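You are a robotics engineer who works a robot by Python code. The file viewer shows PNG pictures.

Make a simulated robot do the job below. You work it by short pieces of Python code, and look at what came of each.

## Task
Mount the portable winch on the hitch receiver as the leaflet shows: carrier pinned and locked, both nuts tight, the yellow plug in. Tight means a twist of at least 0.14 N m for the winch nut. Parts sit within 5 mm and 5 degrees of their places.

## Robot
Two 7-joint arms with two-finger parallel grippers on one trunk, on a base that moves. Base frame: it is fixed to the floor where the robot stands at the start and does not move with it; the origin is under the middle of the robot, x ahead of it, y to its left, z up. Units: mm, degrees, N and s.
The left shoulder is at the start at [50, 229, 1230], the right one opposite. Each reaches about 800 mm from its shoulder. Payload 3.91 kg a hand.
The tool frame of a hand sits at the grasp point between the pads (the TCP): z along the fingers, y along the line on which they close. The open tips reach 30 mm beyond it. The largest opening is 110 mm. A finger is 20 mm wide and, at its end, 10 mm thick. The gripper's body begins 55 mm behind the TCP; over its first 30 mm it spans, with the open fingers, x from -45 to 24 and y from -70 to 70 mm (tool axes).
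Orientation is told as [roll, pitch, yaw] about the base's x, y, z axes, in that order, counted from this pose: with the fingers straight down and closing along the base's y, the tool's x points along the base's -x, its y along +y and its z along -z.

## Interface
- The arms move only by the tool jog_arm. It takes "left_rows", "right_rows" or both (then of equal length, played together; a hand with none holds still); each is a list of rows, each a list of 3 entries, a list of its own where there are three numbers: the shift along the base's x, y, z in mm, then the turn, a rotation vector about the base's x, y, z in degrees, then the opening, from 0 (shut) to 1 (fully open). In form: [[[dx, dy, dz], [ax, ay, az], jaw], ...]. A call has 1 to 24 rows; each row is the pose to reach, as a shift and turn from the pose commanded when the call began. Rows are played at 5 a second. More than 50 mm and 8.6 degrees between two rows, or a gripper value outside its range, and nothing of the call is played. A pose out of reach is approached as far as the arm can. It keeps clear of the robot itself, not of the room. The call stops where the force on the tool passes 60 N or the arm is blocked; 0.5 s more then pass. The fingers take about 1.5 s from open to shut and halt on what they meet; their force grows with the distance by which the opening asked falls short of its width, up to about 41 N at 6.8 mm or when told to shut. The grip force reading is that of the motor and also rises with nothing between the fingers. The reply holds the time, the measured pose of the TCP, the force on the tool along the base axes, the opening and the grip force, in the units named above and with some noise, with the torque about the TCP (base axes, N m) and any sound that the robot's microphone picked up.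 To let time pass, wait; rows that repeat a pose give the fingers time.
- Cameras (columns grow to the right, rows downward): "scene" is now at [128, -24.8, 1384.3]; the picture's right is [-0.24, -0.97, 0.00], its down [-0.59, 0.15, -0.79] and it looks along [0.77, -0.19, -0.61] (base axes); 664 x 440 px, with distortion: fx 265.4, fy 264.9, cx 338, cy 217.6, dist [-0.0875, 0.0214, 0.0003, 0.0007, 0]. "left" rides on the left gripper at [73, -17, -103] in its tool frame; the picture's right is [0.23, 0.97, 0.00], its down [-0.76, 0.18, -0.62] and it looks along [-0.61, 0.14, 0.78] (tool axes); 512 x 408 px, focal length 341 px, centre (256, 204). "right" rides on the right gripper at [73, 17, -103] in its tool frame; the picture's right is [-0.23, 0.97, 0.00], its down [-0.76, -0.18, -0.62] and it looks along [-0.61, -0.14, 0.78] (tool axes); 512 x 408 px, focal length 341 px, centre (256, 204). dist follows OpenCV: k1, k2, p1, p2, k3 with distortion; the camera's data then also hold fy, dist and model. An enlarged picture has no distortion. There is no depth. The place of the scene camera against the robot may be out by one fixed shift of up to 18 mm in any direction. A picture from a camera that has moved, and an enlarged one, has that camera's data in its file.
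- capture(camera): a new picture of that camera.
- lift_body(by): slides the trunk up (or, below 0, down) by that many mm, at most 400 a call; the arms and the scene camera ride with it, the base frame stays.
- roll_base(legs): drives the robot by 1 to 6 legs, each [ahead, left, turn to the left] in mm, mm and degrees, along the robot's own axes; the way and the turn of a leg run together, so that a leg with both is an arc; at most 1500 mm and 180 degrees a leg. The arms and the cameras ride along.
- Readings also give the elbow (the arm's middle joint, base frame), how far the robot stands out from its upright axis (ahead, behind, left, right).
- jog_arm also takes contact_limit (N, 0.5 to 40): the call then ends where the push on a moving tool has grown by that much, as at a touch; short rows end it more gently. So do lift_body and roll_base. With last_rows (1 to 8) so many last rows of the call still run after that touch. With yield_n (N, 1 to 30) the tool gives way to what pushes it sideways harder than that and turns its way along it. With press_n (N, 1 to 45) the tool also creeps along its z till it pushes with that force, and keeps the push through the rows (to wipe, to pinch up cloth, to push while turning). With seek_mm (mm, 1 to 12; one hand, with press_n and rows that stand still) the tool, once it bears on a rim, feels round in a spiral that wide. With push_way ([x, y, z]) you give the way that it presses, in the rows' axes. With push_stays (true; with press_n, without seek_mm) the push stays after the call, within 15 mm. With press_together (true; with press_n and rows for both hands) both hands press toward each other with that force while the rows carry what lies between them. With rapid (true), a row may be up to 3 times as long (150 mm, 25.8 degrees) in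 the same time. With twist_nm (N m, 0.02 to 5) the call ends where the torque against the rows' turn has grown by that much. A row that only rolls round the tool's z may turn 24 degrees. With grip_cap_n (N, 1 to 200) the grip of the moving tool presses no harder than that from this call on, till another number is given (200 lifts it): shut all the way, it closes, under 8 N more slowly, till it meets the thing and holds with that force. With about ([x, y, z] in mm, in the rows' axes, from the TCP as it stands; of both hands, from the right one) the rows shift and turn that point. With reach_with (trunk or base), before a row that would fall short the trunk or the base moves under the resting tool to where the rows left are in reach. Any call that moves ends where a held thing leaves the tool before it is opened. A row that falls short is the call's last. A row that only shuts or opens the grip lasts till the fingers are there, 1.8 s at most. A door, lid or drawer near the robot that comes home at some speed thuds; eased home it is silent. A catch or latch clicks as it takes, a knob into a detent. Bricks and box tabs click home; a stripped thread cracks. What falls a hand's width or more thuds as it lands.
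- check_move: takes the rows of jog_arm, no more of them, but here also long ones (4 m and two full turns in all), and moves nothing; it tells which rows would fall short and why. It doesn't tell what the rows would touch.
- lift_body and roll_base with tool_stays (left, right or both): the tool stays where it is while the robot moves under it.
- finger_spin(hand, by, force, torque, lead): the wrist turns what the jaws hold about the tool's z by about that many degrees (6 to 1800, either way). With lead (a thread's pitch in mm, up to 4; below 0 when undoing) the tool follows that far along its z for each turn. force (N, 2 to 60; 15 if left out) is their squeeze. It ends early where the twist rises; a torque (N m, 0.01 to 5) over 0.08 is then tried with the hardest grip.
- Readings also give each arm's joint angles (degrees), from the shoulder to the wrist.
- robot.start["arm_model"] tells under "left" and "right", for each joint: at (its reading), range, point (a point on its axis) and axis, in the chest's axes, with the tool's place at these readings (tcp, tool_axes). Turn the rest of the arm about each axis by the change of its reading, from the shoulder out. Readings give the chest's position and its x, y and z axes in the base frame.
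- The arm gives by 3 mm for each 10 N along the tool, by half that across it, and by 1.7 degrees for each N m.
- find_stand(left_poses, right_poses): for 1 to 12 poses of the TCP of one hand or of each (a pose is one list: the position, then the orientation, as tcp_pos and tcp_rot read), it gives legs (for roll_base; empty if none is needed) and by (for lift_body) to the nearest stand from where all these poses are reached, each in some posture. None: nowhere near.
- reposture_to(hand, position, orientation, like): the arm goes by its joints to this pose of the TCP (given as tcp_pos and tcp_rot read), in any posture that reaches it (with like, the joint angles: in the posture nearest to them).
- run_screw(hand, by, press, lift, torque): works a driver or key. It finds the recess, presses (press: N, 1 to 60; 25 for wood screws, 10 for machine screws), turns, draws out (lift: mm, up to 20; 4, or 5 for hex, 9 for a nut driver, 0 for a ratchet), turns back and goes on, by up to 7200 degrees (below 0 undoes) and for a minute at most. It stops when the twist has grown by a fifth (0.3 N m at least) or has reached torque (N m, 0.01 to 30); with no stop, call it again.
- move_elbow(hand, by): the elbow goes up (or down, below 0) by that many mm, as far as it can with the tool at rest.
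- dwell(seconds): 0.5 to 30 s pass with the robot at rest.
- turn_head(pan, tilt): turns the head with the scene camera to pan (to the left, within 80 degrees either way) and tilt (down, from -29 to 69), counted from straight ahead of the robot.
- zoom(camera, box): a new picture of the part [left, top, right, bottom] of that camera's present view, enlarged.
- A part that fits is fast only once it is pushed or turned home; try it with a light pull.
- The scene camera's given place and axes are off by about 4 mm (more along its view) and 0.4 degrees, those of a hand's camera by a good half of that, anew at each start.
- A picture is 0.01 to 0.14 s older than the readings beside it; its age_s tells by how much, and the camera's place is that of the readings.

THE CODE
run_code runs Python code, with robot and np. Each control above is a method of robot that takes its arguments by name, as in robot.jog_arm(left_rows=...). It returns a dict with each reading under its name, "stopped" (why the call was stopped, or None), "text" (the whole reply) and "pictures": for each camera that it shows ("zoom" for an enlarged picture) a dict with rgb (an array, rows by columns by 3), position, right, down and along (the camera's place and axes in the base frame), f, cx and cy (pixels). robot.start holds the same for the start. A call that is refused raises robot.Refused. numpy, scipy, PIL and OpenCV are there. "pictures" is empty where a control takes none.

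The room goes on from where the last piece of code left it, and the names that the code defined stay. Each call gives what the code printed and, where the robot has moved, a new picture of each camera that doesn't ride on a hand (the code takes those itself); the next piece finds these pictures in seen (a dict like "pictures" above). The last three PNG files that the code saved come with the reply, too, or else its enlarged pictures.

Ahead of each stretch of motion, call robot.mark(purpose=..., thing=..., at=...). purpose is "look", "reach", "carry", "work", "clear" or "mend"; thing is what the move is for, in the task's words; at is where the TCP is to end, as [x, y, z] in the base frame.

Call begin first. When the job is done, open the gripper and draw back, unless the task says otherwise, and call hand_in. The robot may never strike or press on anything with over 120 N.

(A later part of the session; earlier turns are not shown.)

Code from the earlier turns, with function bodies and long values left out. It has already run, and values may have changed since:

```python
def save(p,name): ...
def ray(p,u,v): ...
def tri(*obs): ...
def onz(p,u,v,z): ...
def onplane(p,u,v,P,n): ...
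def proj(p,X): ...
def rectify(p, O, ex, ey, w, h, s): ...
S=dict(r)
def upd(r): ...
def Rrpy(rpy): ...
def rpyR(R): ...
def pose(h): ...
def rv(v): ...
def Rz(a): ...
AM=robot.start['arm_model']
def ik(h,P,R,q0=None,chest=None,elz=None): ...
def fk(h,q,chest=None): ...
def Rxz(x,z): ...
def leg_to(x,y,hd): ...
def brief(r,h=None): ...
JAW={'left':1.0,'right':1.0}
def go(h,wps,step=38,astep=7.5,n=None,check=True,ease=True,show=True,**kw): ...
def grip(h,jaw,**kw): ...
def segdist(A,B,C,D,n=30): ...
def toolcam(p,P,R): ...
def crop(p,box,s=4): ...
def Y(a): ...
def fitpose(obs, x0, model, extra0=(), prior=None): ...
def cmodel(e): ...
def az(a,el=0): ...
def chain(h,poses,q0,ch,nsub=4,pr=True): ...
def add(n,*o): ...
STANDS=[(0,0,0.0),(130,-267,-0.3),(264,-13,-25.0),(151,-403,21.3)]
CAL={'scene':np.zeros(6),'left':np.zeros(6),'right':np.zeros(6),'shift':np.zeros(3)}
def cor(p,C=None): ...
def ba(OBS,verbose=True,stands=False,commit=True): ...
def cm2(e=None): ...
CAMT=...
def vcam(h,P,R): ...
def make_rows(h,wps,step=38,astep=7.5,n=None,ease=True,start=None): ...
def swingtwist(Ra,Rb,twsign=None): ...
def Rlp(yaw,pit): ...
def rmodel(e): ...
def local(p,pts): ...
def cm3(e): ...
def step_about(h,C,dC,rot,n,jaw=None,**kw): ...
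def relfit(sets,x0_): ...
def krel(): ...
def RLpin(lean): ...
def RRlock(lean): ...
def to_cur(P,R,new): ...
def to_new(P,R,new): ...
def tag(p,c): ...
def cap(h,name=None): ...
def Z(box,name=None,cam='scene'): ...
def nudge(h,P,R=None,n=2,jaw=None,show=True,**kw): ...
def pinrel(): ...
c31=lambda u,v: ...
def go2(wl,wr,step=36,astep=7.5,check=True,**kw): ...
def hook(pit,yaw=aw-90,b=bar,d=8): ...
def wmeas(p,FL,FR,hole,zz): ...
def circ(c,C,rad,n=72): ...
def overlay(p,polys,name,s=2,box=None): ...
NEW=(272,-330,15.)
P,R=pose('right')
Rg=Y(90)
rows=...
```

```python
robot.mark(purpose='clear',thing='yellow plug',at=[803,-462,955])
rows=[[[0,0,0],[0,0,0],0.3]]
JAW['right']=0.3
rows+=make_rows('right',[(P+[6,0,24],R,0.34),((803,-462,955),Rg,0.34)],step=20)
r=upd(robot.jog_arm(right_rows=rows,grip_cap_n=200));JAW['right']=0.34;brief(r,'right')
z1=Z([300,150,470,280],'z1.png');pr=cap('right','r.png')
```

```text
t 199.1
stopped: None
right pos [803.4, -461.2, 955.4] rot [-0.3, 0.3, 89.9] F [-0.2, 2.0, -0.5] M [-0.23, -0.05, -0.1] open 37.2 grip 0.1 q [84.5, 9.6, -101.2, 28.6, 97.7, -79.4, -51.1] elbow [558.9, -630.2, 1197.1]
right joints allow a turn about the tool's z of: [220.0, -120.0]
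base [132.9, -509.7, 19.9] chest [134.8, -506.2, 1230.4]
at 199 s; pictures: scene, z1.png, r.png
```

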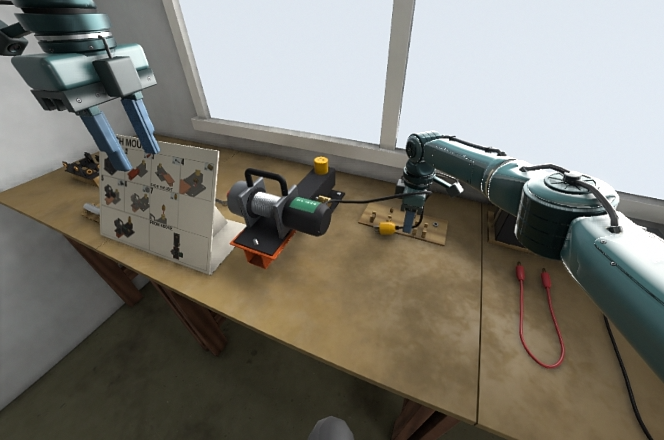

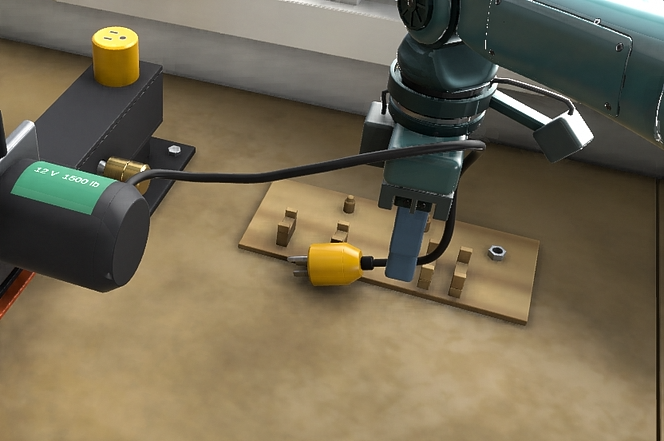

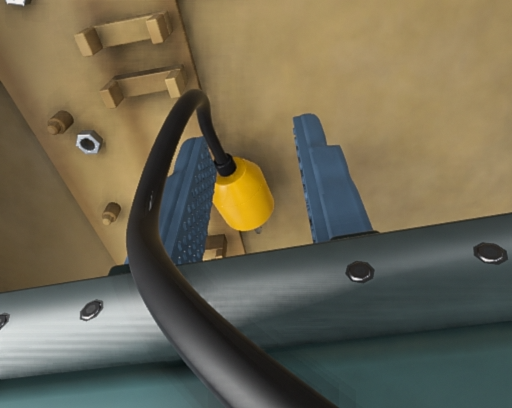

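```python
z4=Z([370,165,460,245],'z4.png')
pl=cap('left','l.png')
c4=cor(z4);c1=cor(z1);cr=cor(pr)
print('plug neck end',tri((c1,372,263),(cr,222,161)))
print('plug body',tri((c1,335,264),(cr,246,200)))
# cable points in right cam against cable polyline in scene zoom
poly=np.array([(150,176),(200,176),(250,177),(300,169),(350,161),(400,153),(450,146),(478,144),(486,146),(472,155),(462,170),(455,200),(449,230),(440,252),(425,260),(390,262)],float)
from scipy.interpolate import interp1d
pp=interp1d(np.arange(len(poly)),poly,axis=0)(np.linspace(0,len(poly)-1,300))
for uv in [(212,140),(202,100),(190,97),(172,130),(155,170),(143,230),(160,280),(210,340),(280,400)]:
    res=[(tri((c1,*a),(cr,*uv)),a) for a in pp]
    e=np.array([x[0][1][0] for x in res])
    idx=[i for i in range(len(e)) if e[i]<1.5 and e[i]<=e[max(i-1,0)] and e[i]<=e[min(i+1,len(e)-1)]]
    print(uv,[(res[i][0][0].tolist(),res[i][1].round().tolist()) for i in idx[:6]])
```

```text
plug neck end (array([ 828.8, -435.8,  883.1]), [0.3, 0.3])
plug body (array([ 821.1, -405. ,  881.5]), [1.6, 1.6])
(212, 140) [([809.3, -487.3, 960.5], [451.0, 219.0]), ([827.8, -455.1, 891.9], [397.0, 262.0]), ([828.4, -454.0, 890.5], [395.0, 262.0])]
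(202, 100) [([819.2, -486.2, 918.7], [440.0, 252.0]), ([820.2, -484.7, 915.2], [437.0, 254.0])]
(190, 97) [([825.3, -486.6, 913.5], [440.0, 252.0])]
(172, 130) [([825.5, -488.2, 948.1], [451.0, 219.0]), ([825.8, -488.0, 946.6], [451.0, 221.0]), ([856.6, -455.0, 866.9], [397.0, 262.0])]
(155, 170) [([825.9, -487.1, 972.7], [456.0, 194.0])]
(143, 230) [([821.7, -487.1, 1000.1], [464.0, 167.0]), ([821.9, -486.8, 999.4], [463.0, 168.0])]
(160, 280) [([811.4, -490.0, 1019.1], [472.0, 155.0]), ([811.5, -489.7, 1018.6], [472.0, 155.0])]
(210, 340) [([910.7, -212.7, 861.7], [158.0, 176.0]), ([839.5, -390.0, 969.6], [333.0, 164.0]), ([836.4, -398.1, 974.8], [343.0, 162.0]), ([833.4, -406.0, 979.9], [353.0, 160.0]), ([831.2, -411.8, 983.7], [361.0, 159.0]), ([828.3, -419.4, 988.6], [371.0, 158.0])]
(280, 400) [([797.2, -444.8, 1021.7], [406.0, 152.0]), ([796.0, -453.1, 1025.5], [418.0, 150.0]), ([794.8, -461.2, 1029.2], [431.0, 149.0]), ([794.1, -466.0, 1031.3], [438.0, 148.0]), ([793.6, -469.2, 1032.8], [443.0, 147.0]), ([793.0, -473.7, 1034.8], [451.0, 146.0])]
at 199 s; pictures: z4.png, l.png
```

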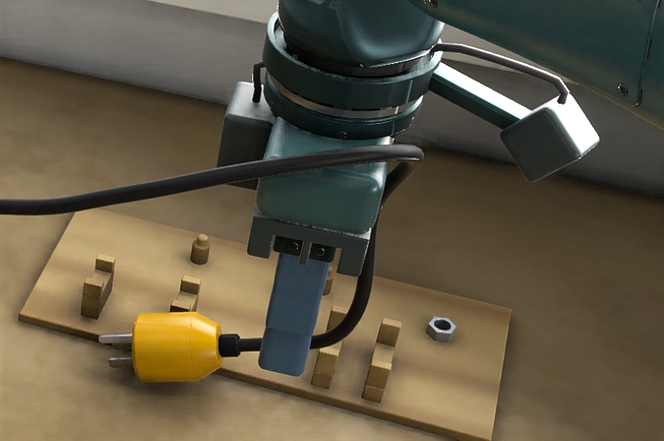

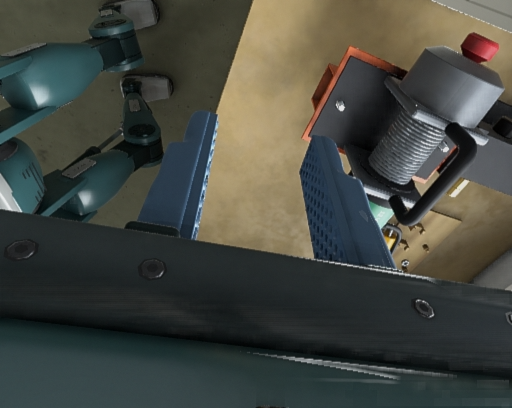

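```python
robot.mark(purpose='reach',thing='nut',at=[803,-461,955])
r=upd(robot.roll_base(legs=[[float(a) for a in leg_to(*NEW)]],tool_stays='right'));brief(r)
STANDS.append(tuple(S['robot x, y, heading']))
ps=cap('scene');pr=cap('right','r.png')
```

```text
t 204.6
stopped: None
left pos [635.1, 50.5, 1250.8] rot [0.0, 0.0, -89.6] F [-0.5, -0.7, 0.5] M [0.03, 0.0, -0.02] open 39.2 grip 0.1 q [141.0, 45.2, -124.0, 92.1, 123.6, -94.8, -67.1] elbow [355.2, 150.9, 1406.9]
right pos [803.9, -460.7, 956.1] rot [-0.4, 0.0, 90.3] F [0.9, 0.3, -1.0] M [-0.07, -0.06, 0.0] open 37.2 grip 0.1 q [90.9, 51.2, -107.1, 96.4, 88.4, -73.4, -29.8] elbow [641.3, -699.7, 1228.2]
base [271.4, -327.2, 15.3] chest [271.7, -326.8, 1232.7]
at 205 s; pictures: scene, r.png
```

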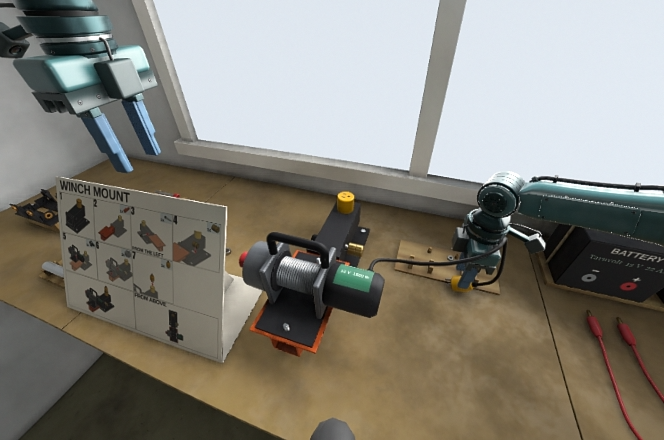

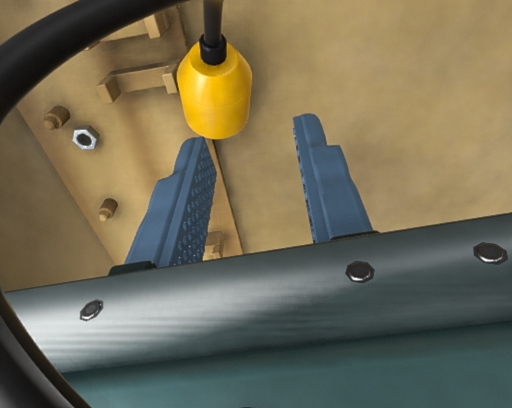

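```python
z1=Z([360,190,560,330],'z1.png');z2=Z([430,225,530,310],'z2.png');zr=Z([40,90,140,190],'zr.png',cam='right')
```

```text
at 205 s; pictures: z1.png, z2.png, zr.png
```

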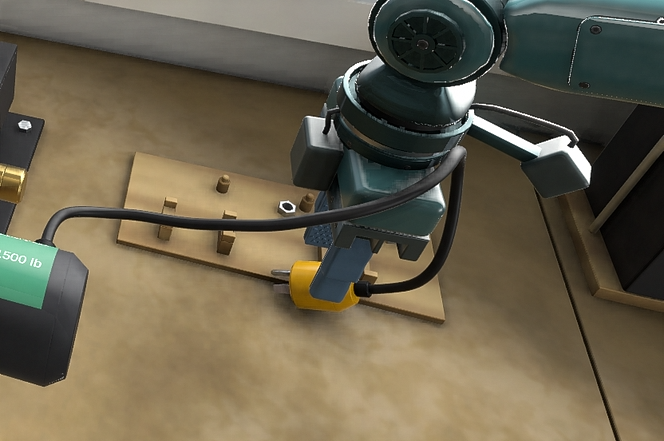

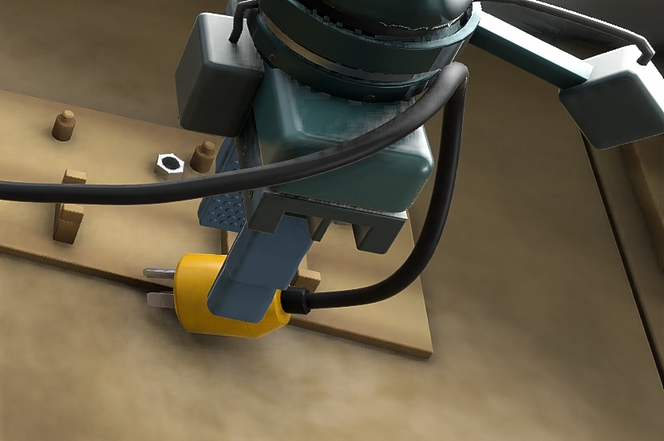

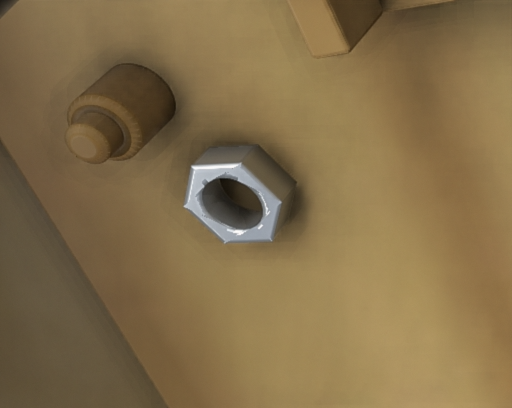

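```python
c1=cor(z1);c2=cor(z2);cr=cor(pr);czr=cor(zr)
print('nut1',tri((c2,170,162),(czr,232,202)))
print('peg top',tri((c2,207,146),(czr,88,140)))
print('plug neck end',tri((c2,305,301),(cr,212,42)))
poly=np.array([(0,190),(100,194),(200,186),(280,170),(340,152),(400,125),(440,92),(458,72),(452,110),(445,170),(432,230),(410,272),(370,295),(310,300)],float)
pp=interp1d(np.arange(len(poly)),poly,axis=0)(np.linspace(0,len(poly)-1,400))
for uv in [(212,5),(130,5),(60,40),(5,85),(-25,200),(-5,330),(40,390)]:
    res=[(tri((c2,*a),(cr,*uv)),a) for a in pp]
    e=np.array([x[0][1][0] for x in res])
    idx=[i for i in range(len(e)) if e[i]<2.5 and e[i]<=e[max(i-1,0)] and e[i]<=e[min(i+1,len(e)-1)]]
    print(uv,[(res[i][0][0].tolist(),res[i][1].round().tolist()) for i in idx[:6]])
for uv in [(192,166),(242,163),(281,203),(272,241),(225,243),(184,206)]:
    print(onz(czr,*uv,864))
P,R=pose('right')
for a in [(0,-55,-55),(0,-70,-70),(0,-70,-110),(24,-70,-110),(-24,-70,-110),(24,-70,-70),(24,-55,-55),(-24,-55,-55),(0,55,-55)]:
    print(a,(P+R@np.array(a)).round(),proj(c2,P+R@np.array(a)))
for uv in [(0,190),(200,186),(340,152),(400,125),(458,72)]:
    print(uv,[onz(c2,*uv,z).tolist() for z in (1030,1060,1090)])
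```

```text
nut1 (array([ 914. , -456.5,  863. ]), [0.7, 0.7])
peg top (array([ 923.6, -473.4,  870.7]), [1.3, 1.3])
plug neck end (array([ 812.2, -500. ,  894.1]), [0.5, 0.5])
(212, 5) [([797.8, -521.4, 957.2], [422.0, 249.0]), ([799.1, -520.9, 941.7], [408.0, 273.0]), ([799.4, -520.7, 940.1], [406.0, 275.0]), ([799.8, -520.4, 938.4], [403.0, 276.0]), ([800.1, -520.1, 936.8], [400.0, 278.0]), ([800.4, -519.9, 935.1], [398.0, 279.0])]
(130, 5) [([814.9, -526.8, 967.6], [438.0, 203.0])]
(60, 40) [([824.9, -525.3, 985.7], [447.0, 154.0]), ([825.0, -525.4, 984.9], [447.0, 156.0])]
(5, 85) [([852.0, -517.5, 972.8], [401.0, 124.0]), ([830.1, -522.4, 999.5], [451.0, 121.0])]
(-25, 200) [([827.6, -513.0, 1021.1], [449.0, 82.0]), ([824.9, -514.2, 1023.5], [456.0, 83.0])]
(-5, 330) [([815.1, -507.4, 1038.6], [458.0, 72.0])]
(40, 390) [([809.1, -504.2, 1043.6], [458.0, 72.0])]
[ 917.  -463.3  864. ]
[ 909.2 -462.2  864. ]
[ 906.7 -454.7  864. ]
[ 911.5 -448.8  864. ]
[ 919.1 -450.1  864. ]
[ 922.  -457.4  864. ]
(0, -55, -55) [ 859. -460. 1011.] [285.6  24.5]
(0, -70, -70) [ 873. -460. 1027.] [292.9 -25.3]
(0, -70, -110) [ 873. -460. 1067.] [ 326.7 -100.7]
(24, -70, -110) [ 873. -484. 1067.] [391.8 -91.5]
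(-24, -70, -110) [ 873. -436. 1067.] [ 262.8 -109.6]
(24, -70, -70) [ 874. -484. 1027.] [354.6 -16. ]
(24, -55, -55) [ 859. -484. 1011.] [347.4  34.3]
(-24, -55, -55) [ 858. -436. 1011.] [224.9  14.8]
(0, 55, -55) [ 749. -461. 1011.] [325.7 229.8]
(0, 190) [[720.3, -345.1, 1030.0], [693.1, -340.4, 1060.0], [666.0, -335.7, 1090.0]]
(200, 186) [[739.9, -412.6, 1030.0], [711.1, -402.2, 1060.0], [682.3, -391.8, 1090.0]]
(340, 152) [[769.2, -462.3, 1030.0], [737.9, -447.7, 1060.0], [706.7, -433.1, 1090.0]]
(400, 125) [[788.8, -485.6, 1030.0], [755.9, -469.0, 1060.0], [722.9, -452.4, 1090.0]]
(458, 72) [[824.0, -512.2, 1030.0], [788.1, -493.3, 1060.0], [752.2, -474.5, 1090.0]]
at 205 s; pictures: none, as the robot has not moved
```

```python
N1=np.array([914.4,-456.1,864.]);Rn1=Y(110.5)
robot.mark(purpose='reach',thing='nut',at=[914,-456,918])
r=go('right',[((850,-452,956),Y(94),0.3),((898,-452,950),Y(104),0.25),((914.4,-456.1,918),Rn1,0.22)],step=22)
z1=Z([360,190,560,330],'z1.png');pr=cap('right','r.png')
```

```text
9 rows
t 206.8
stopped: None
right pos [913.6, -455.7, 916.7] rot [0.3, 0.3, 110.4] F [1.3, 0.6, -0.6] M [-0.05, 0.01, -0.07] open 24.4 grip 0.0 q [83.4, 34.2, -104.1, 57.6, 94.9, -72.4, -71.9] elbow [675.7, -615.9, 1198.0]
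right joints allow a turn about the tool's z of: [240.0, -100.0]
base [271.5, -327.1, 15.3] chest [271.7, -326.9, 1232.9]
at 207 s; pictures: scene, z1.png, r.png
```

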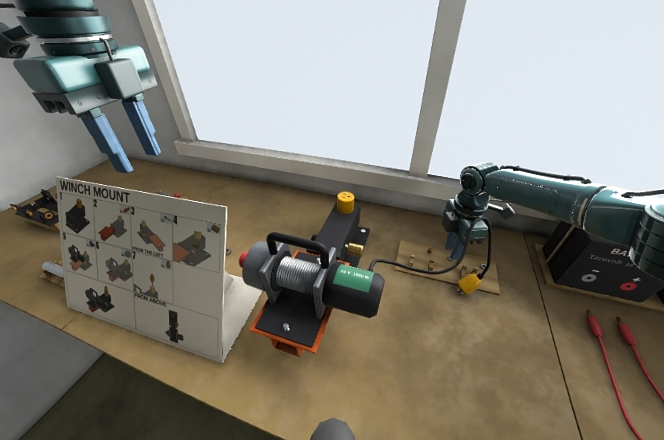

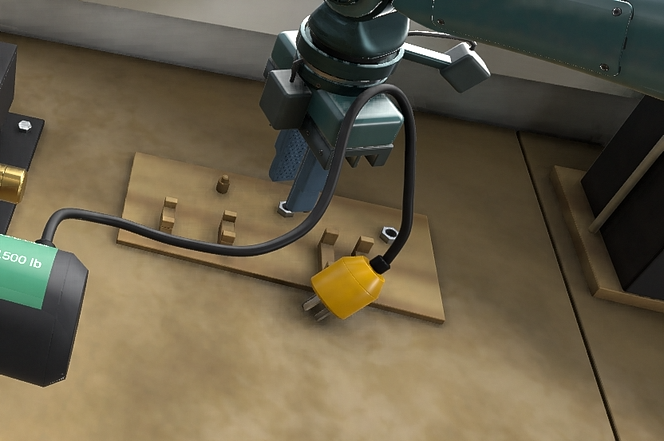

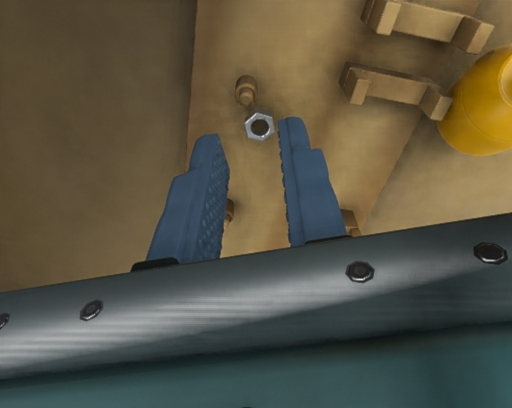

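```python
zr2=Z([185,60,335,180],'zr.png',cam='right')
```

```text
at 207 s; pictures: zr.png
```

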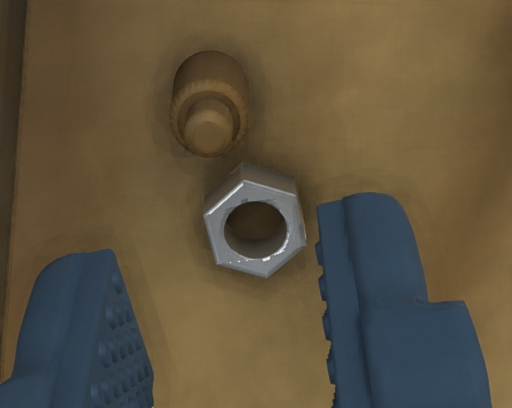

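```python
c=cor(zr2);P,R=pose('right')
print(tri((czr,232,202),(c,255.5,228)), tri((czr,88,140),(c,209,131)))
tc=toolcam(zr2,P,R)
for z in (863,865,867):
    pts=np.array([onz(c,*uv,z) for uv in [(244,181),(296,196),(306,243),(267,277),(217,263),(205,215)]])
    m=pts.mean(0);d=pts-m
    print(z,m.round(1),np.linalg.norm(d,axis=1).round(1),(np.degrees(np.arctan2(d[:,1],d[:,0]))%60).round(),(R.T@(m-P)).round(1))
# finger tip inner front corners
for uv in [(110,250),(318,205)]:
    o,d=ray(tc,*uv)
    print([ (o+d*(z-o[2])/d[2]).round(1).tolist() for z in (28,30,33)])
```

```text
(array([ 908.1, -460.2,  872.8]), [0.3, 0.3]) (array([ 916.2, -476.7,  882.3]), [0.2, 0.2])
863 [ 907.3 -455.6  863. ] [7.7 7.8 7.7 7.9 7.9 7.8] [50. 50. 52. 50. 50. 50.] [-2.5  5.6 53.7]
865 [ 907.5 -456.6  865. ] [7.7 7.7 7.6 7.8 7.8 7.6] [51. 50. 52. 50. 51. 50.] [-1.6  5.8 51.7]
867 [ 907.6 -457.6  867. ] [7.5 7.7 7.5 7.7 7.7 7.6] [51. 50. 52. 50. 51. 50.] [-0.6  6.  49.7]
[[11.1, -10.1, 28.0], [10.1, -10.6, 30.0], [8.7, -11.3, 33.0]]
[[11.2, 16.3, 28.0], [10.3, 16.2, 30.0], [8.9, 16.1, 33.0]]
at 207 s; pictures: none, as the robot has not moved
```

```python
P,R=pose('right')
sh=R@np.array([0,3.0,0]);sh[2]=0
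robot.mark(purpose='reach',thing='nut',at=[float(P[0]+sh[0]),float(P[1]+sh[1]),894])
dz=[-4,-9,-13,-16,-18,-19.5,-21,-22.5,-24,-25.5,-27,-28.5,-30]
rows=[[[float(sh[0]*min(1,(i+1)/2)),float(sh[1]*min(1,(i+1)/2)),d],[0,0,0],0.22] for i,d in enumerate(dz)]
r=upd(robot.jog_arm(right_rows=rows,contact_limit=2.5));brief(r,'right')
zr3=Z([185,80,335,200],'zr.png',cam='right')
```

```text
t 209.3
stopped: stopped in row 10 (right hand): the force on the tool changed by as much as was asked; the commanded pose now lies on the row's line, as far along as the tool got
right pos [911.5, -456.3, 896.5] rot [0.2, 0.3, 110.4] F [-0.5, 0.8, 0.1] M [-0.02, -0.04, -0.02] open 24.4 grip 0.0 q [81.0, 33.7, -103.8, 56.4, 94.0, -70.5, -72.2] elbow [673.1, -614.8, 1182.3]
right joints allow a turn about the tool's z of: [240.0, -100.0]
stopped in row 10 (right hand): the force on the tool changed by as much as was asked; the commanded pose now lies on the row's line, as far along as the tool got
base [271.5, -327.1, 15.3] chest [271.6, -326.9, 1232.9]
at 209 s; pictures: scene, zr.png
```

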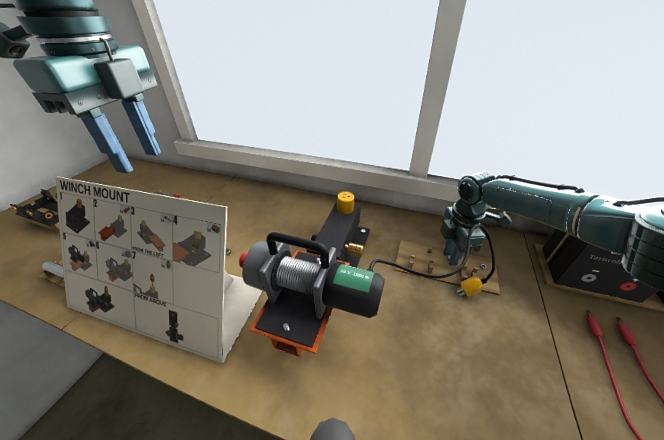

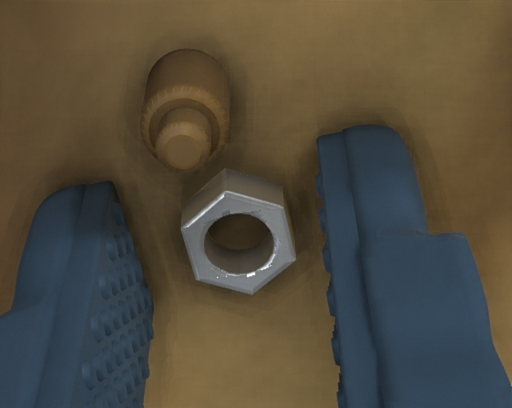

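```python
c3=cor(zr3);P,R=pose('right');tc=toolcam(zr3,P,R)
print(tri((c,255.5,228),(c3,239,242)),tri((czr,232,202),(c3,239,242)))
hexa=[(225,191),(282,206),(296,259),(252,293),(197,279),(182,229)]
def onzt(tc,u,v,z):
    o,d=ray(tc,u,v);return o+d*(z-o[2])/d[2]
for z in (22,24,26,28,30):
    pts=np.array([onzt(tc,*uv,z) for uv in hexa]);m=pts.mean(0);d=pts-m
    print(z,m.round(1),np.linalg.norm(d,axis=1).round(2),(np.degrees(np.arctan2(d[:,1],d[:,0]))%60).round())
# vertical edges: top corner and bottom corner
for top,bot in [((225,191),(226,169)),((282,206),(283,188))]:
    X=onzt(tc,*top,26);print([ (h,proj(tc,X+[0,0,h]).tolist()) for h in (5,6.5,8)],bot)
for uv in [(112,182),(318,137)]: print(onzt(tc,*uv,30).round(1))
print(robot.dwell.__doc__ if False else '')
```

```text
(array([ 908.1, -456.1,  863.2]), [0.7, 0.7]) (array([ 909.4, -459.7,  870.7]), [0.6, 0.6])
22 [ 4.8  3.9 22. ] [7.28 7.27 7.33 7.25 7.28 7.18] [60. 58. 60. 60. 59. 59.]
24 [ 3.7  3.6 24. ] [7.39 7.38 7.45 7.36 7.39 7.29] [60. 58. 60. 60. 59. 59.]
26 [ 2.6  3.4 26. ] [7.51 7.5  7.57 7.48 7.51 7.41] [60. 58. 60. 60. 59. 59.]
28 [ 1.5  3.1 28. ] [7.63 7.62 7.69 7.6  7.63 7.52] [60. 58. 60. 60. 59. 59.]
30 [ 0.4  2.8 30. ] [7.74 7.74 7.81 7.71 7.75 7.64] [60. 58. 60. 60. 59. 59.]
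[(5, [225.7, 172.4]), (6.5, [225.9, 167.0]), (8, [226.2, 161.7])] (226, 169)
[(5, [281.2, 187.2]), (6.5, [281.0, 181.7]), (8, [280.7, 176.3])] (283, 188)
[ 12.5 -10.7  30. ]
[12.7 15.6 30. ]
at 209 s; pictures: none, as the robot has not moved
```

```python
r=robot.capture(camera='right');print(r['text'][:1200]);print(r['pictures']['right']['position'],zr3['position'],zr3.get('age_s'))
```

```text
taken
[ 920.4 -530.9 1000. ] [ 920.4 -530.9 1000. ] 0.03
at 209 s; pictures: none, as the robot has not moved
```

```python
print(CAMT['right'],CAL['right'])
def implied(p,h='right'):
    # tool pose from an unzoomed hand picture
    c=CAMT[h];Mc=np.column_stack([c['right'],c['down'],c['along']]);M=np.column_stack([p['right'],p['down'],p['along']])
    U_,_,Vt=np.linalg.svd(M@np.linalg.inv(Mc));Rr=U_@Vt
    return np.array(p['position'])-Rr@c['position'],Rr
pn=r['pictures']['right']
for p in (pr,pn):
    Pi,Ri=implied(p);print(Pi.round(1),rpyR(Ri))
for z in (zr2,zr3): print(z['position'],z['right'],z['down'],z['along'],z['f'],z['cx'],z['cy'])
```

```text
{'position': array([  73.,   17., -103.]), 'right': array([-0.2287,  0.9735,  0.    ]), 'down': array([-0.7621, -0.1793, -0.6221]), 'along': array([-0.6057, -0.1419,  0.7829])} [ 2.89446351 -1.23091646  0.09636005  0.14519795 -0.12158797 -0.45242959]
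[ 911.6 -454.8  918.2] [2.81608371e-01 4.94049909e-02 1.10431949e+02]
[ 910.7 -456.9  896.8] [  0.14437281   0.13959906 110.39197386]
[ 921.6 -528.9 1021.3] [-0.9921 -0.1255  0.0048] [-0.0955  0.7783  0.6206] [-0.0817  0.6152 -0.7842] 1158.6 242.4 489.6
[ 920.4 -530.9 1000. ] [-0.9922 -0.1248  0.0021] [-0.0967  0.7788  0.6198] [-0.0791  0.6148 -0.7848] 1158.6 242.4 421.6
at 209 s; pictures: none, as the robot has not moved
```

```python
sh=R@np.array([0.4,1.0,0]);sh[2]=0.6
robot.mark(purpose='reach',thing='nut',at=[float(a) for a in P+sh])
s=[float(a) for a in sh]
r=upd(robot.jog_arm(right_rows=[[s,[0,0,0],0.17],[s,[0,0,0],0.0]],grip_cap_n=28));JAW['right']=0.0;brief(r,'right')
zr4=Z([185,80,335,200],'zr.png',cam='right');z1=Z([360,190,560,330],'z1.png')
```

```text
t 210.2
stopped: None
right pos [909.4, -457.5, 894.8] rot [0.2, 0.3, 110.4] F [1.2, 0.0, 0.1] M [-0.02, -0.01, -0.01] open 12.2 grip 25.5 q [81.0, 34.0, -103.8, 57.0, 93.9, -70.4, -71.8] elbow [674.4, -615.0, 1187.9]
right joints allow a turn about the tool's z of: [240.0, -100.0]
base [271.5, -327.1, 15.3] chest [271.7, -326.9, 1232.9]
at 210 s; pictures: scene, zr.png, z1.png
```

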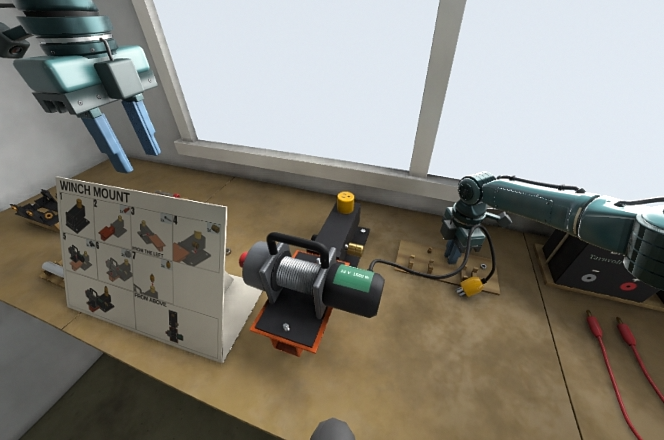

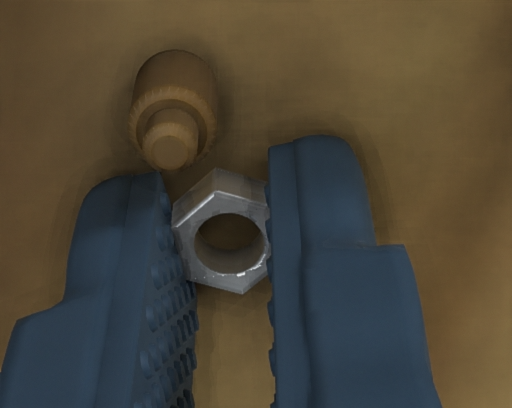

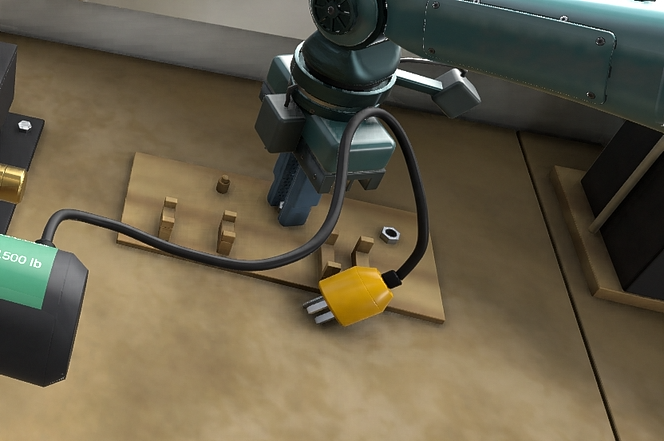

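```python
zl=Z([0,20,190,180]);cl=cor(zl)
Pl,Rl=pose('left')
import cv2
from PIL import Image
img=np.ascontiguousarray(zl['rgb']).copy()
def drawbox(img,cam,P,R,lo,hi,col):
    import itertools
    cs=list(itertools.product(*zip(lo,hi)))
    for a in cs:
        for b in cs:
            if sum(x!=y for x,y in zip(a,b))==1:
                p1=proj(cam,P+R@np.array(a));p2=proj(cam,P+R@np.array(b))
                cv2.line(img,tuple(int(v) for v in p1),tuple(int(v) for v in p2),col,1,cv2.LINE_AA)
img=cv2.resize(img,None,fx=1.0,fy=1.0)
drawbox(img,cl,Pl,Rl,(-24,-55,-70),(24,55,-55),(255,0,0))
drawbox(img,cl,Pl,Rl,(-24,-62,-105),(24,62,-70),(255,255,0))
drawbox(img,cl,Pl,Rl,(-10,19.6,0),(10,29.6,30),(0,255,0))
drawbox(img,cl,Pl,Rl,(-10,-29.6,0),(10,-19.6,30),(0,255,0))
Image.fromarray(img).resize((img.shape[1]*2,img.shape[0]*2)).save('ov.png')
save(zl,'zl.png')
```

```text
at 210 s; pictures: ov.png, zl.png
```

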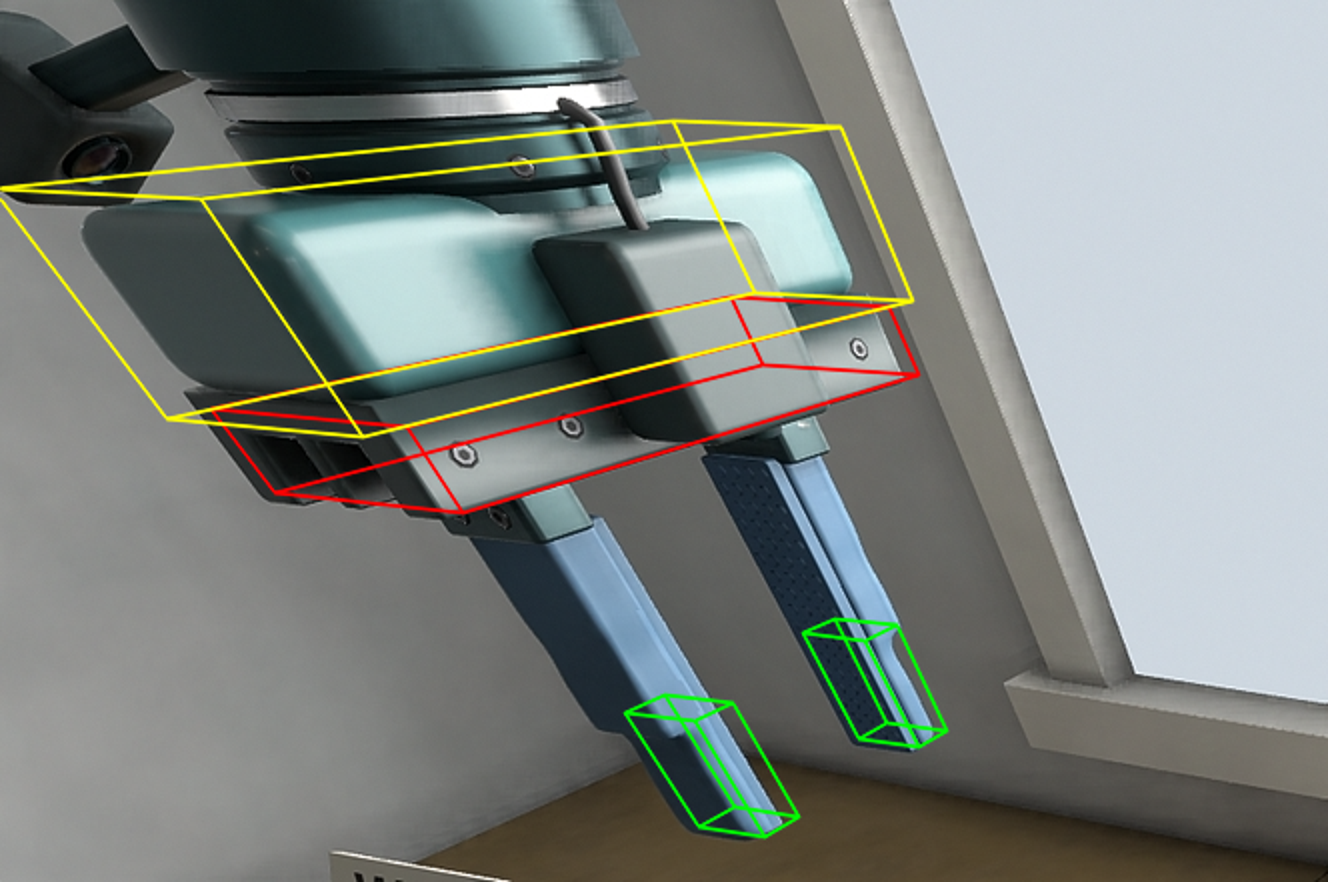

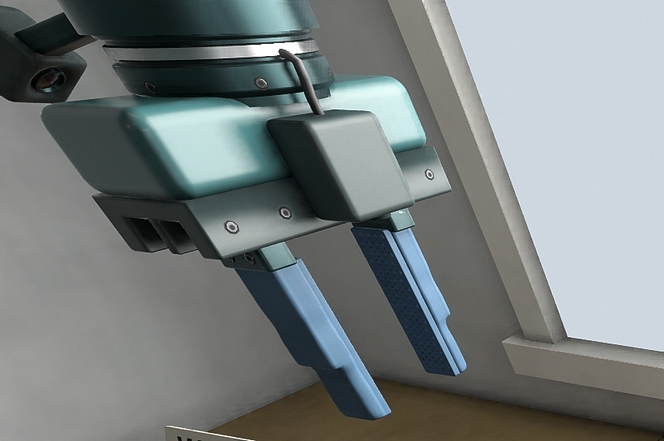

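```python
P,R=pose('right')
robot.mark(purpose='carry',thing='nut',at=[583,-153,1035])
w=[(P+[4,3,22],R,0),((925,-425,985),R,0),((900,-395,1085),Y(108),0),((760,-360,1125),Y(106),0),((610,-300,1125),Y(104),0),((572,-185,1100),Y(100),0),((583,-153,1035),Y(100),0)]
rows=make_rows('right',w,step=36);print(len(rows));print(robot.check_move(right_rows=rows)['text'])
q=chain('right',[(a,b) for a,b,_ in w],S['right_joint angles'],None)
```

```text
23
every row is in reach
   r [ 913. -454.  917.] [  83.   34. -103.   57.   94.  -73.  -72.] err 0 el [ 678. -616. 1196.] marg 42.0
   r [ 925. -425.  985.] [  89.   30. -101.   55.   96.  -80.  -71.] err 0 el [ 684. -597. 1225.] marg 35.0
   r [ 900. -395. 1085.] [ 99.  31. -99.  63.  99. -90. -61.] err 0 el [ 681. -601. 1273.] marg 25.0
   r [ 760. -360. 1125.] [106.  39. -96.  99. 103. -92. -31.] err 0 el [ 663. -644. 1300.] marg 23.0
   r [ 610. -300. 1125.] [110.  29. -94. 120. 108. -87.   1.] err 0 el [ 671. -594. 1326.] marg 24.0
   r [ 572. -185. 1100.] [107.   6. -95. 105. 106. -82.  13.] err 0 el [ 669. -467. 1324.] marg 29.0
   r [ 583. -153. 1035.] [ 101.   -0. -102.   98.  100.  -77.   11.] err 0 el [ 669. -434. 1289.] marg 23.0
at 210 s; pictures: scene
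```

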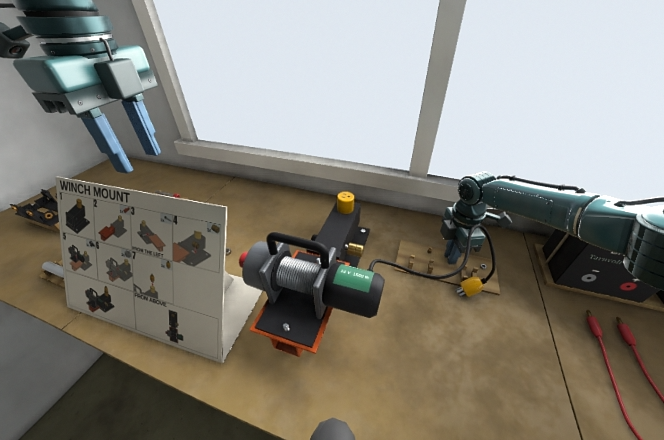

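```python
pl=cap('left','l.png');z2=Z([440,195,520,275],'z2.png')
print(proj(cor(pl),[860,-480,1000]),proj(cor(pl),[583,-153,974]),proj(cor(pl),[732,-162,974]))
```

```text
[306.9 345.2] [186.1 178.9] [290.6 203.9]
at 210 s; pictures: l.png, z2.png
```

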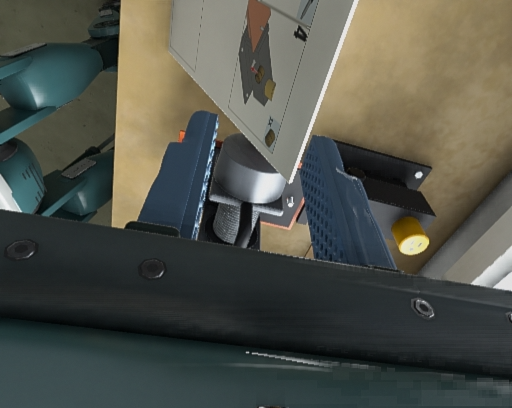

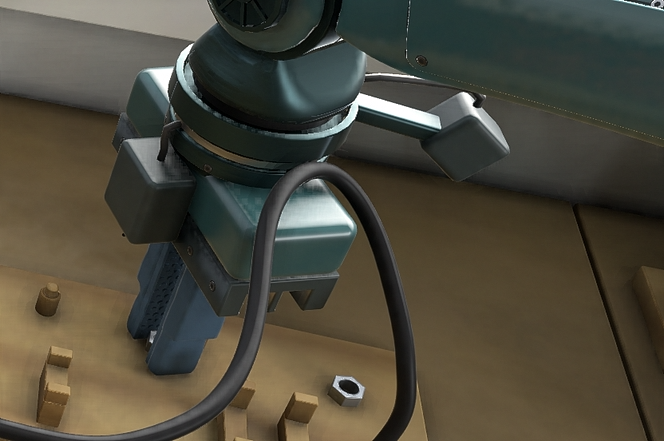

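```python
r=go('right',w,step=36)
pr=cap('right','r.png');zr=Z([185,60,335,180],'zr.png',cam='right')
print(implied(pr)[0],rpyR(implied(pr)[1]))
```

```text
23 rows
t 215.3
stopped: None
right pos [582.3, -153.4, 1037.1] rot [-0.1, -0.5, 100.2] F [-1.3, -0.2, -0.5] M [-0.03, 0.0, 0.01] open 12.4 grip 25.5 q [100.8, 0.1, -101.6, 98.1, 99.1, -76.8, 10.9] elbow [671.8, -435.0, 1288.4]
right joints allow a turn about the tool's z of: [180.0, -180.0]
heard: thud
base [271.5, -327.1, 15.3] chest [271.3, -326.8, 1235.4]
[ 582.4230279  -154.79079716 1036.39243218] [ -0.11159182  -0.51408521 100.36283574]
at 215 s; pictures: scene, r.png, zr.png
```

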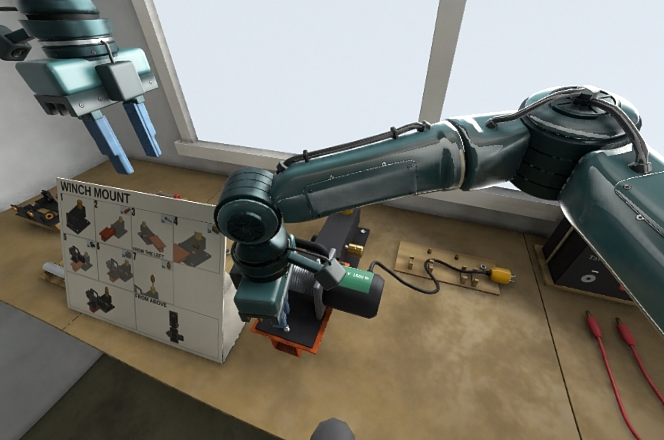

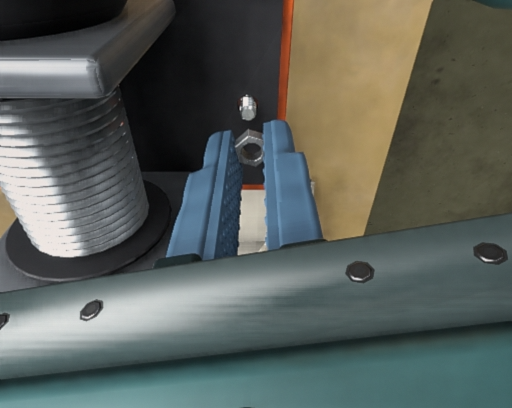

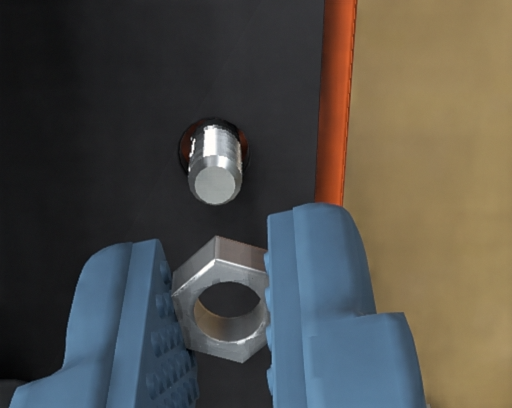

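```python
z1=Z([360,210,540,330],'z1.png');z2=Z([450,240,530,310],'z2.png')
```

```text
at 215 s; pictures: z1.png, z2.png
```

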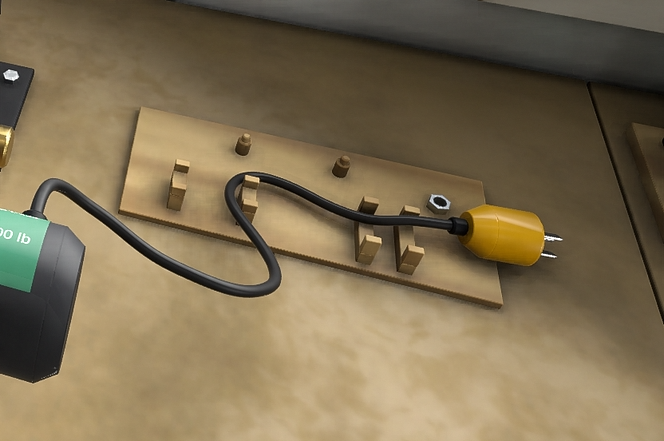

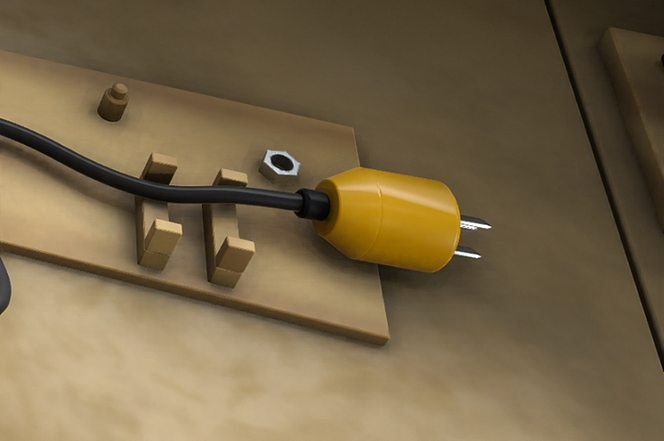

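```python
Pi,Ri=implied(pr);c=cor(zr);tc=toolcam(zr,Pi,Ri)
zs=Z([255,290,315,350],'zs.png')
for z in (972,974,976,978):
    X=onz(c,215,185,z);print('stud top',X,(Ri.T@(X-Pi)).round(1), 'dia',np.linalg.norm(onz(c,188,175,z-1)-onz(c,242,175,z-1)).round(2))
hexa=[(216,259),(275,275),(289,328),(244,362),(187,348),(173,296)]
for z in (24,26,28):
    pts=np.array([onzt(tc,*uv,z) for uv in [hexa[0],hexa[3],hexa[4],hexa[5]]]);m=(pts[0]+pts[1])/2
    print(z,m.round(1),np.linalg.norm(pts-m,axis=1).round(2),onzt(tc,229,311,z).round(1))
for uv in [(160,240),(268,215)]: print(onzt(tc,*uv,30).round(1))
sA=(c,215,185);PiA=Pi;prA=pr
```

```text
stud top [ 584.4 -157.4  972. ] [ 3.5 -1.4 64.4] dia 8.11
stud top [ 584.3 -158.3  974. ] [ 4.3 -1.1 62.4] dia 8.11
stud top [ 584.2 -159.2  976. ] [ 5.2 -0.8 60.3] dia 8.01
stud top [ 584.1 -160.1  978. ] [ 6.  -0.6 58.3] dia 7.91
24 [ 3.8  1.7 24. ] [7.43 7.43 7.58 7.37] [ 4.   1.6 24. ]
26 [ 2.7  1.5 26. ] [7.55 7.55 7.7  7.49] [ 2.9  1.3 26. ]
28 [ 1.6  1.2 28. ] [7.67 7.67 7.83 7.61] [ 1.8  1.  28. ]
[12.4 -5.3 30. ]
[12.7  8.5 30. ]
at 215 s; pictures: zs.png
```

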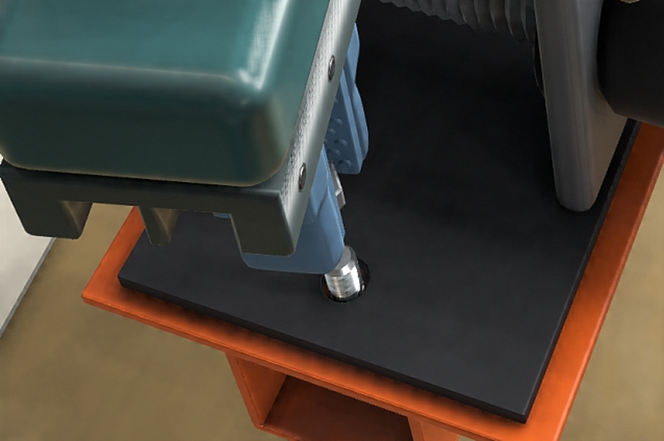

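```python
ST1=np.array([584.3,-158.3,974.]);NB=np.array([2.7,1.5,32.3]);R1=Y(100)
Pt=ST1+[0,0,5]-R1@NB;print(Pt)
robot.mark(purpose='carry',thing='nut',at=[float(a) for a in Pt])
def sync(h='right'):
    p=cap(h);Pi,Ri=implied(p,h);S[h+'_tcp_pos']=[float(a) for a in Pi];S[h+'_tcp_rot']=[float(a) for a in rpyR(Ri)];return p,Pi,Ri
# the last commanded pose was (583,-153,1035), yaw 100
d=Pt-np.array([583,-153,1035.])
rows=[[[float(a) for a in d*f*np.array([1,1,0])*min(1,1/f if f>0.5 else 2)+[0,0,d[2]*f]],[0,0,0],0] for f in (0.2,0.5,0.8,1.0)]
print(rows)
r=upd(robot.jog_arm(right_rows=rows));brief(r,'right')
pr,Pi,Ri=sync();print(Pi,rpyR(Ri))
zr=Z([205,90,305,170],'zr.png',cam='right');zs=Z([265,305,305,340],'zs.png')
```

```text
[ 585.30836155 -155.3805468  1011.3       ]
[[[0.461672309963501, -0.4761093600733318, -4.740000000000009], [0, 0, 0], 0], [[1.1541807749087525, -1.1902734001833295, -11.850000000000023], [0, 0, 0], 0], [[1.846689239854004, -1.9044374402933273, -18.960000000000036], [0, 0, 0], 0], [[2.308361549817505, -2.380546800366659, -23.700000000000045], [0, 0, 0], 0]]
t 216.4
stopped: None
right pos [586.0, -154.4, 1011.6] rot [-0.1, -0.4, 100.1] F [-0.6, -0.3, -0.8] M [0.04, 0.01, -0.05] open 12.4 grip 25.0 q [98.4, 0.0, -103.7, 97.6, 96.6, -75.0, 10.8] elbow [674.4, -433.2, 1274.8]
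right joints allow a turn about the tool's z of: [180.0, -180.0]
base [271.5, -327.1, 15.3] chest [271.4, -326.7, 1235.4]
[ 585.08760689 -154.62888096 1013.74430417] [ -0.14761316  -0.54588161 100.27894191]
at 216 s; pictures: scene, zr.png, zs.png
```

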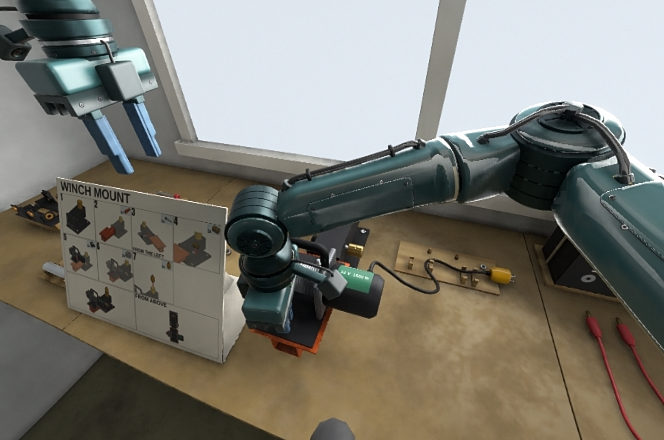

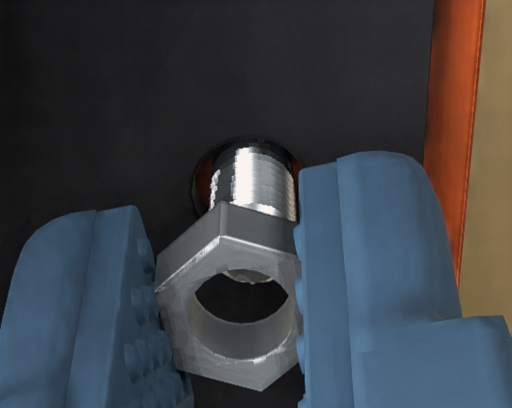

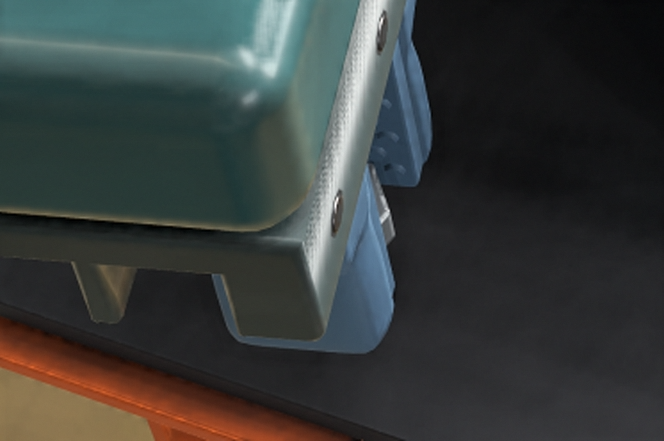

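```python
c2=cor(zr);tc=toolcam(zr,Pi,Ri)
print(tri((c,215,204),(c2,250,283)), 'hole',tri((c,213,150),(c2,250,191)))
for z in (972,974,976):
    e=onz(c2,250,283,z);e0=onz(c,215,204,z);m0=onz(c,215,185,z)
    X=e+(m0-e0);print(z,X,m0,(Ri.T@(X-Pi)).round(1))
print('nut',onzt(tc,242,313,26).round(1),[(np.linalg.norm(onzt(tc,222,236,z)-onzt(tc,262,390,z))/2).round(2) for z in (24,26)])
# overlay
img=np.ascontiguousarray(zr['rgb']).copy()
def ring(img,cam,C,rad,col,n=40):
    pts=np.array([proj(cam,np.array(C)+rad*np.array([np.cos(a),np.sin(a),0])) for a in np.linspace(0,2*np.pi,n)])
    cv2.polylines(img,[(pts*16).astype(np.int32)],False,col,1,cv2.LINE_AA,4)
ring(img,c2,ST1,2.9,(255,0,0));ring(img,c2,ST1-[0,0,1.5],4,(255,0,0));ring(img,c2,ST1-[0,0,12.2],5.5,(0,255,0));ring(img,c2,ST1-[0,0,16],4,(255,255,0))
ring(img,c2,Pi+Ri@NB,4.2,(0,255,255))
Image.fromarray(img).resize((1024,816)).save('ov.png')
```

```text
(array([ 582.9, -168.2, 1001.8]), [0.1, 0.1]) hole (array([ 582.8, -174. ,  998.8]), [0.2, 0.2])
972 [ 583.9 -154.7  972. ] [ 584.4 -157.4  972. ] [ 0.3  1.3 41.7]
974 [ 583.8 -155.8  974. ] [ 584.3 -158.3  974. ] [ 1.3  1.6 39.7]
976 [ 583.7 -156.8  976. ] [ 584.2 -159.2  976. ] [ 2.2  1.8 37.7]
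nut [ 3.   1.4 26. ] [np.float64(7.39), np.float64(7.51)]
at 216 s; pictures: ov.png
```

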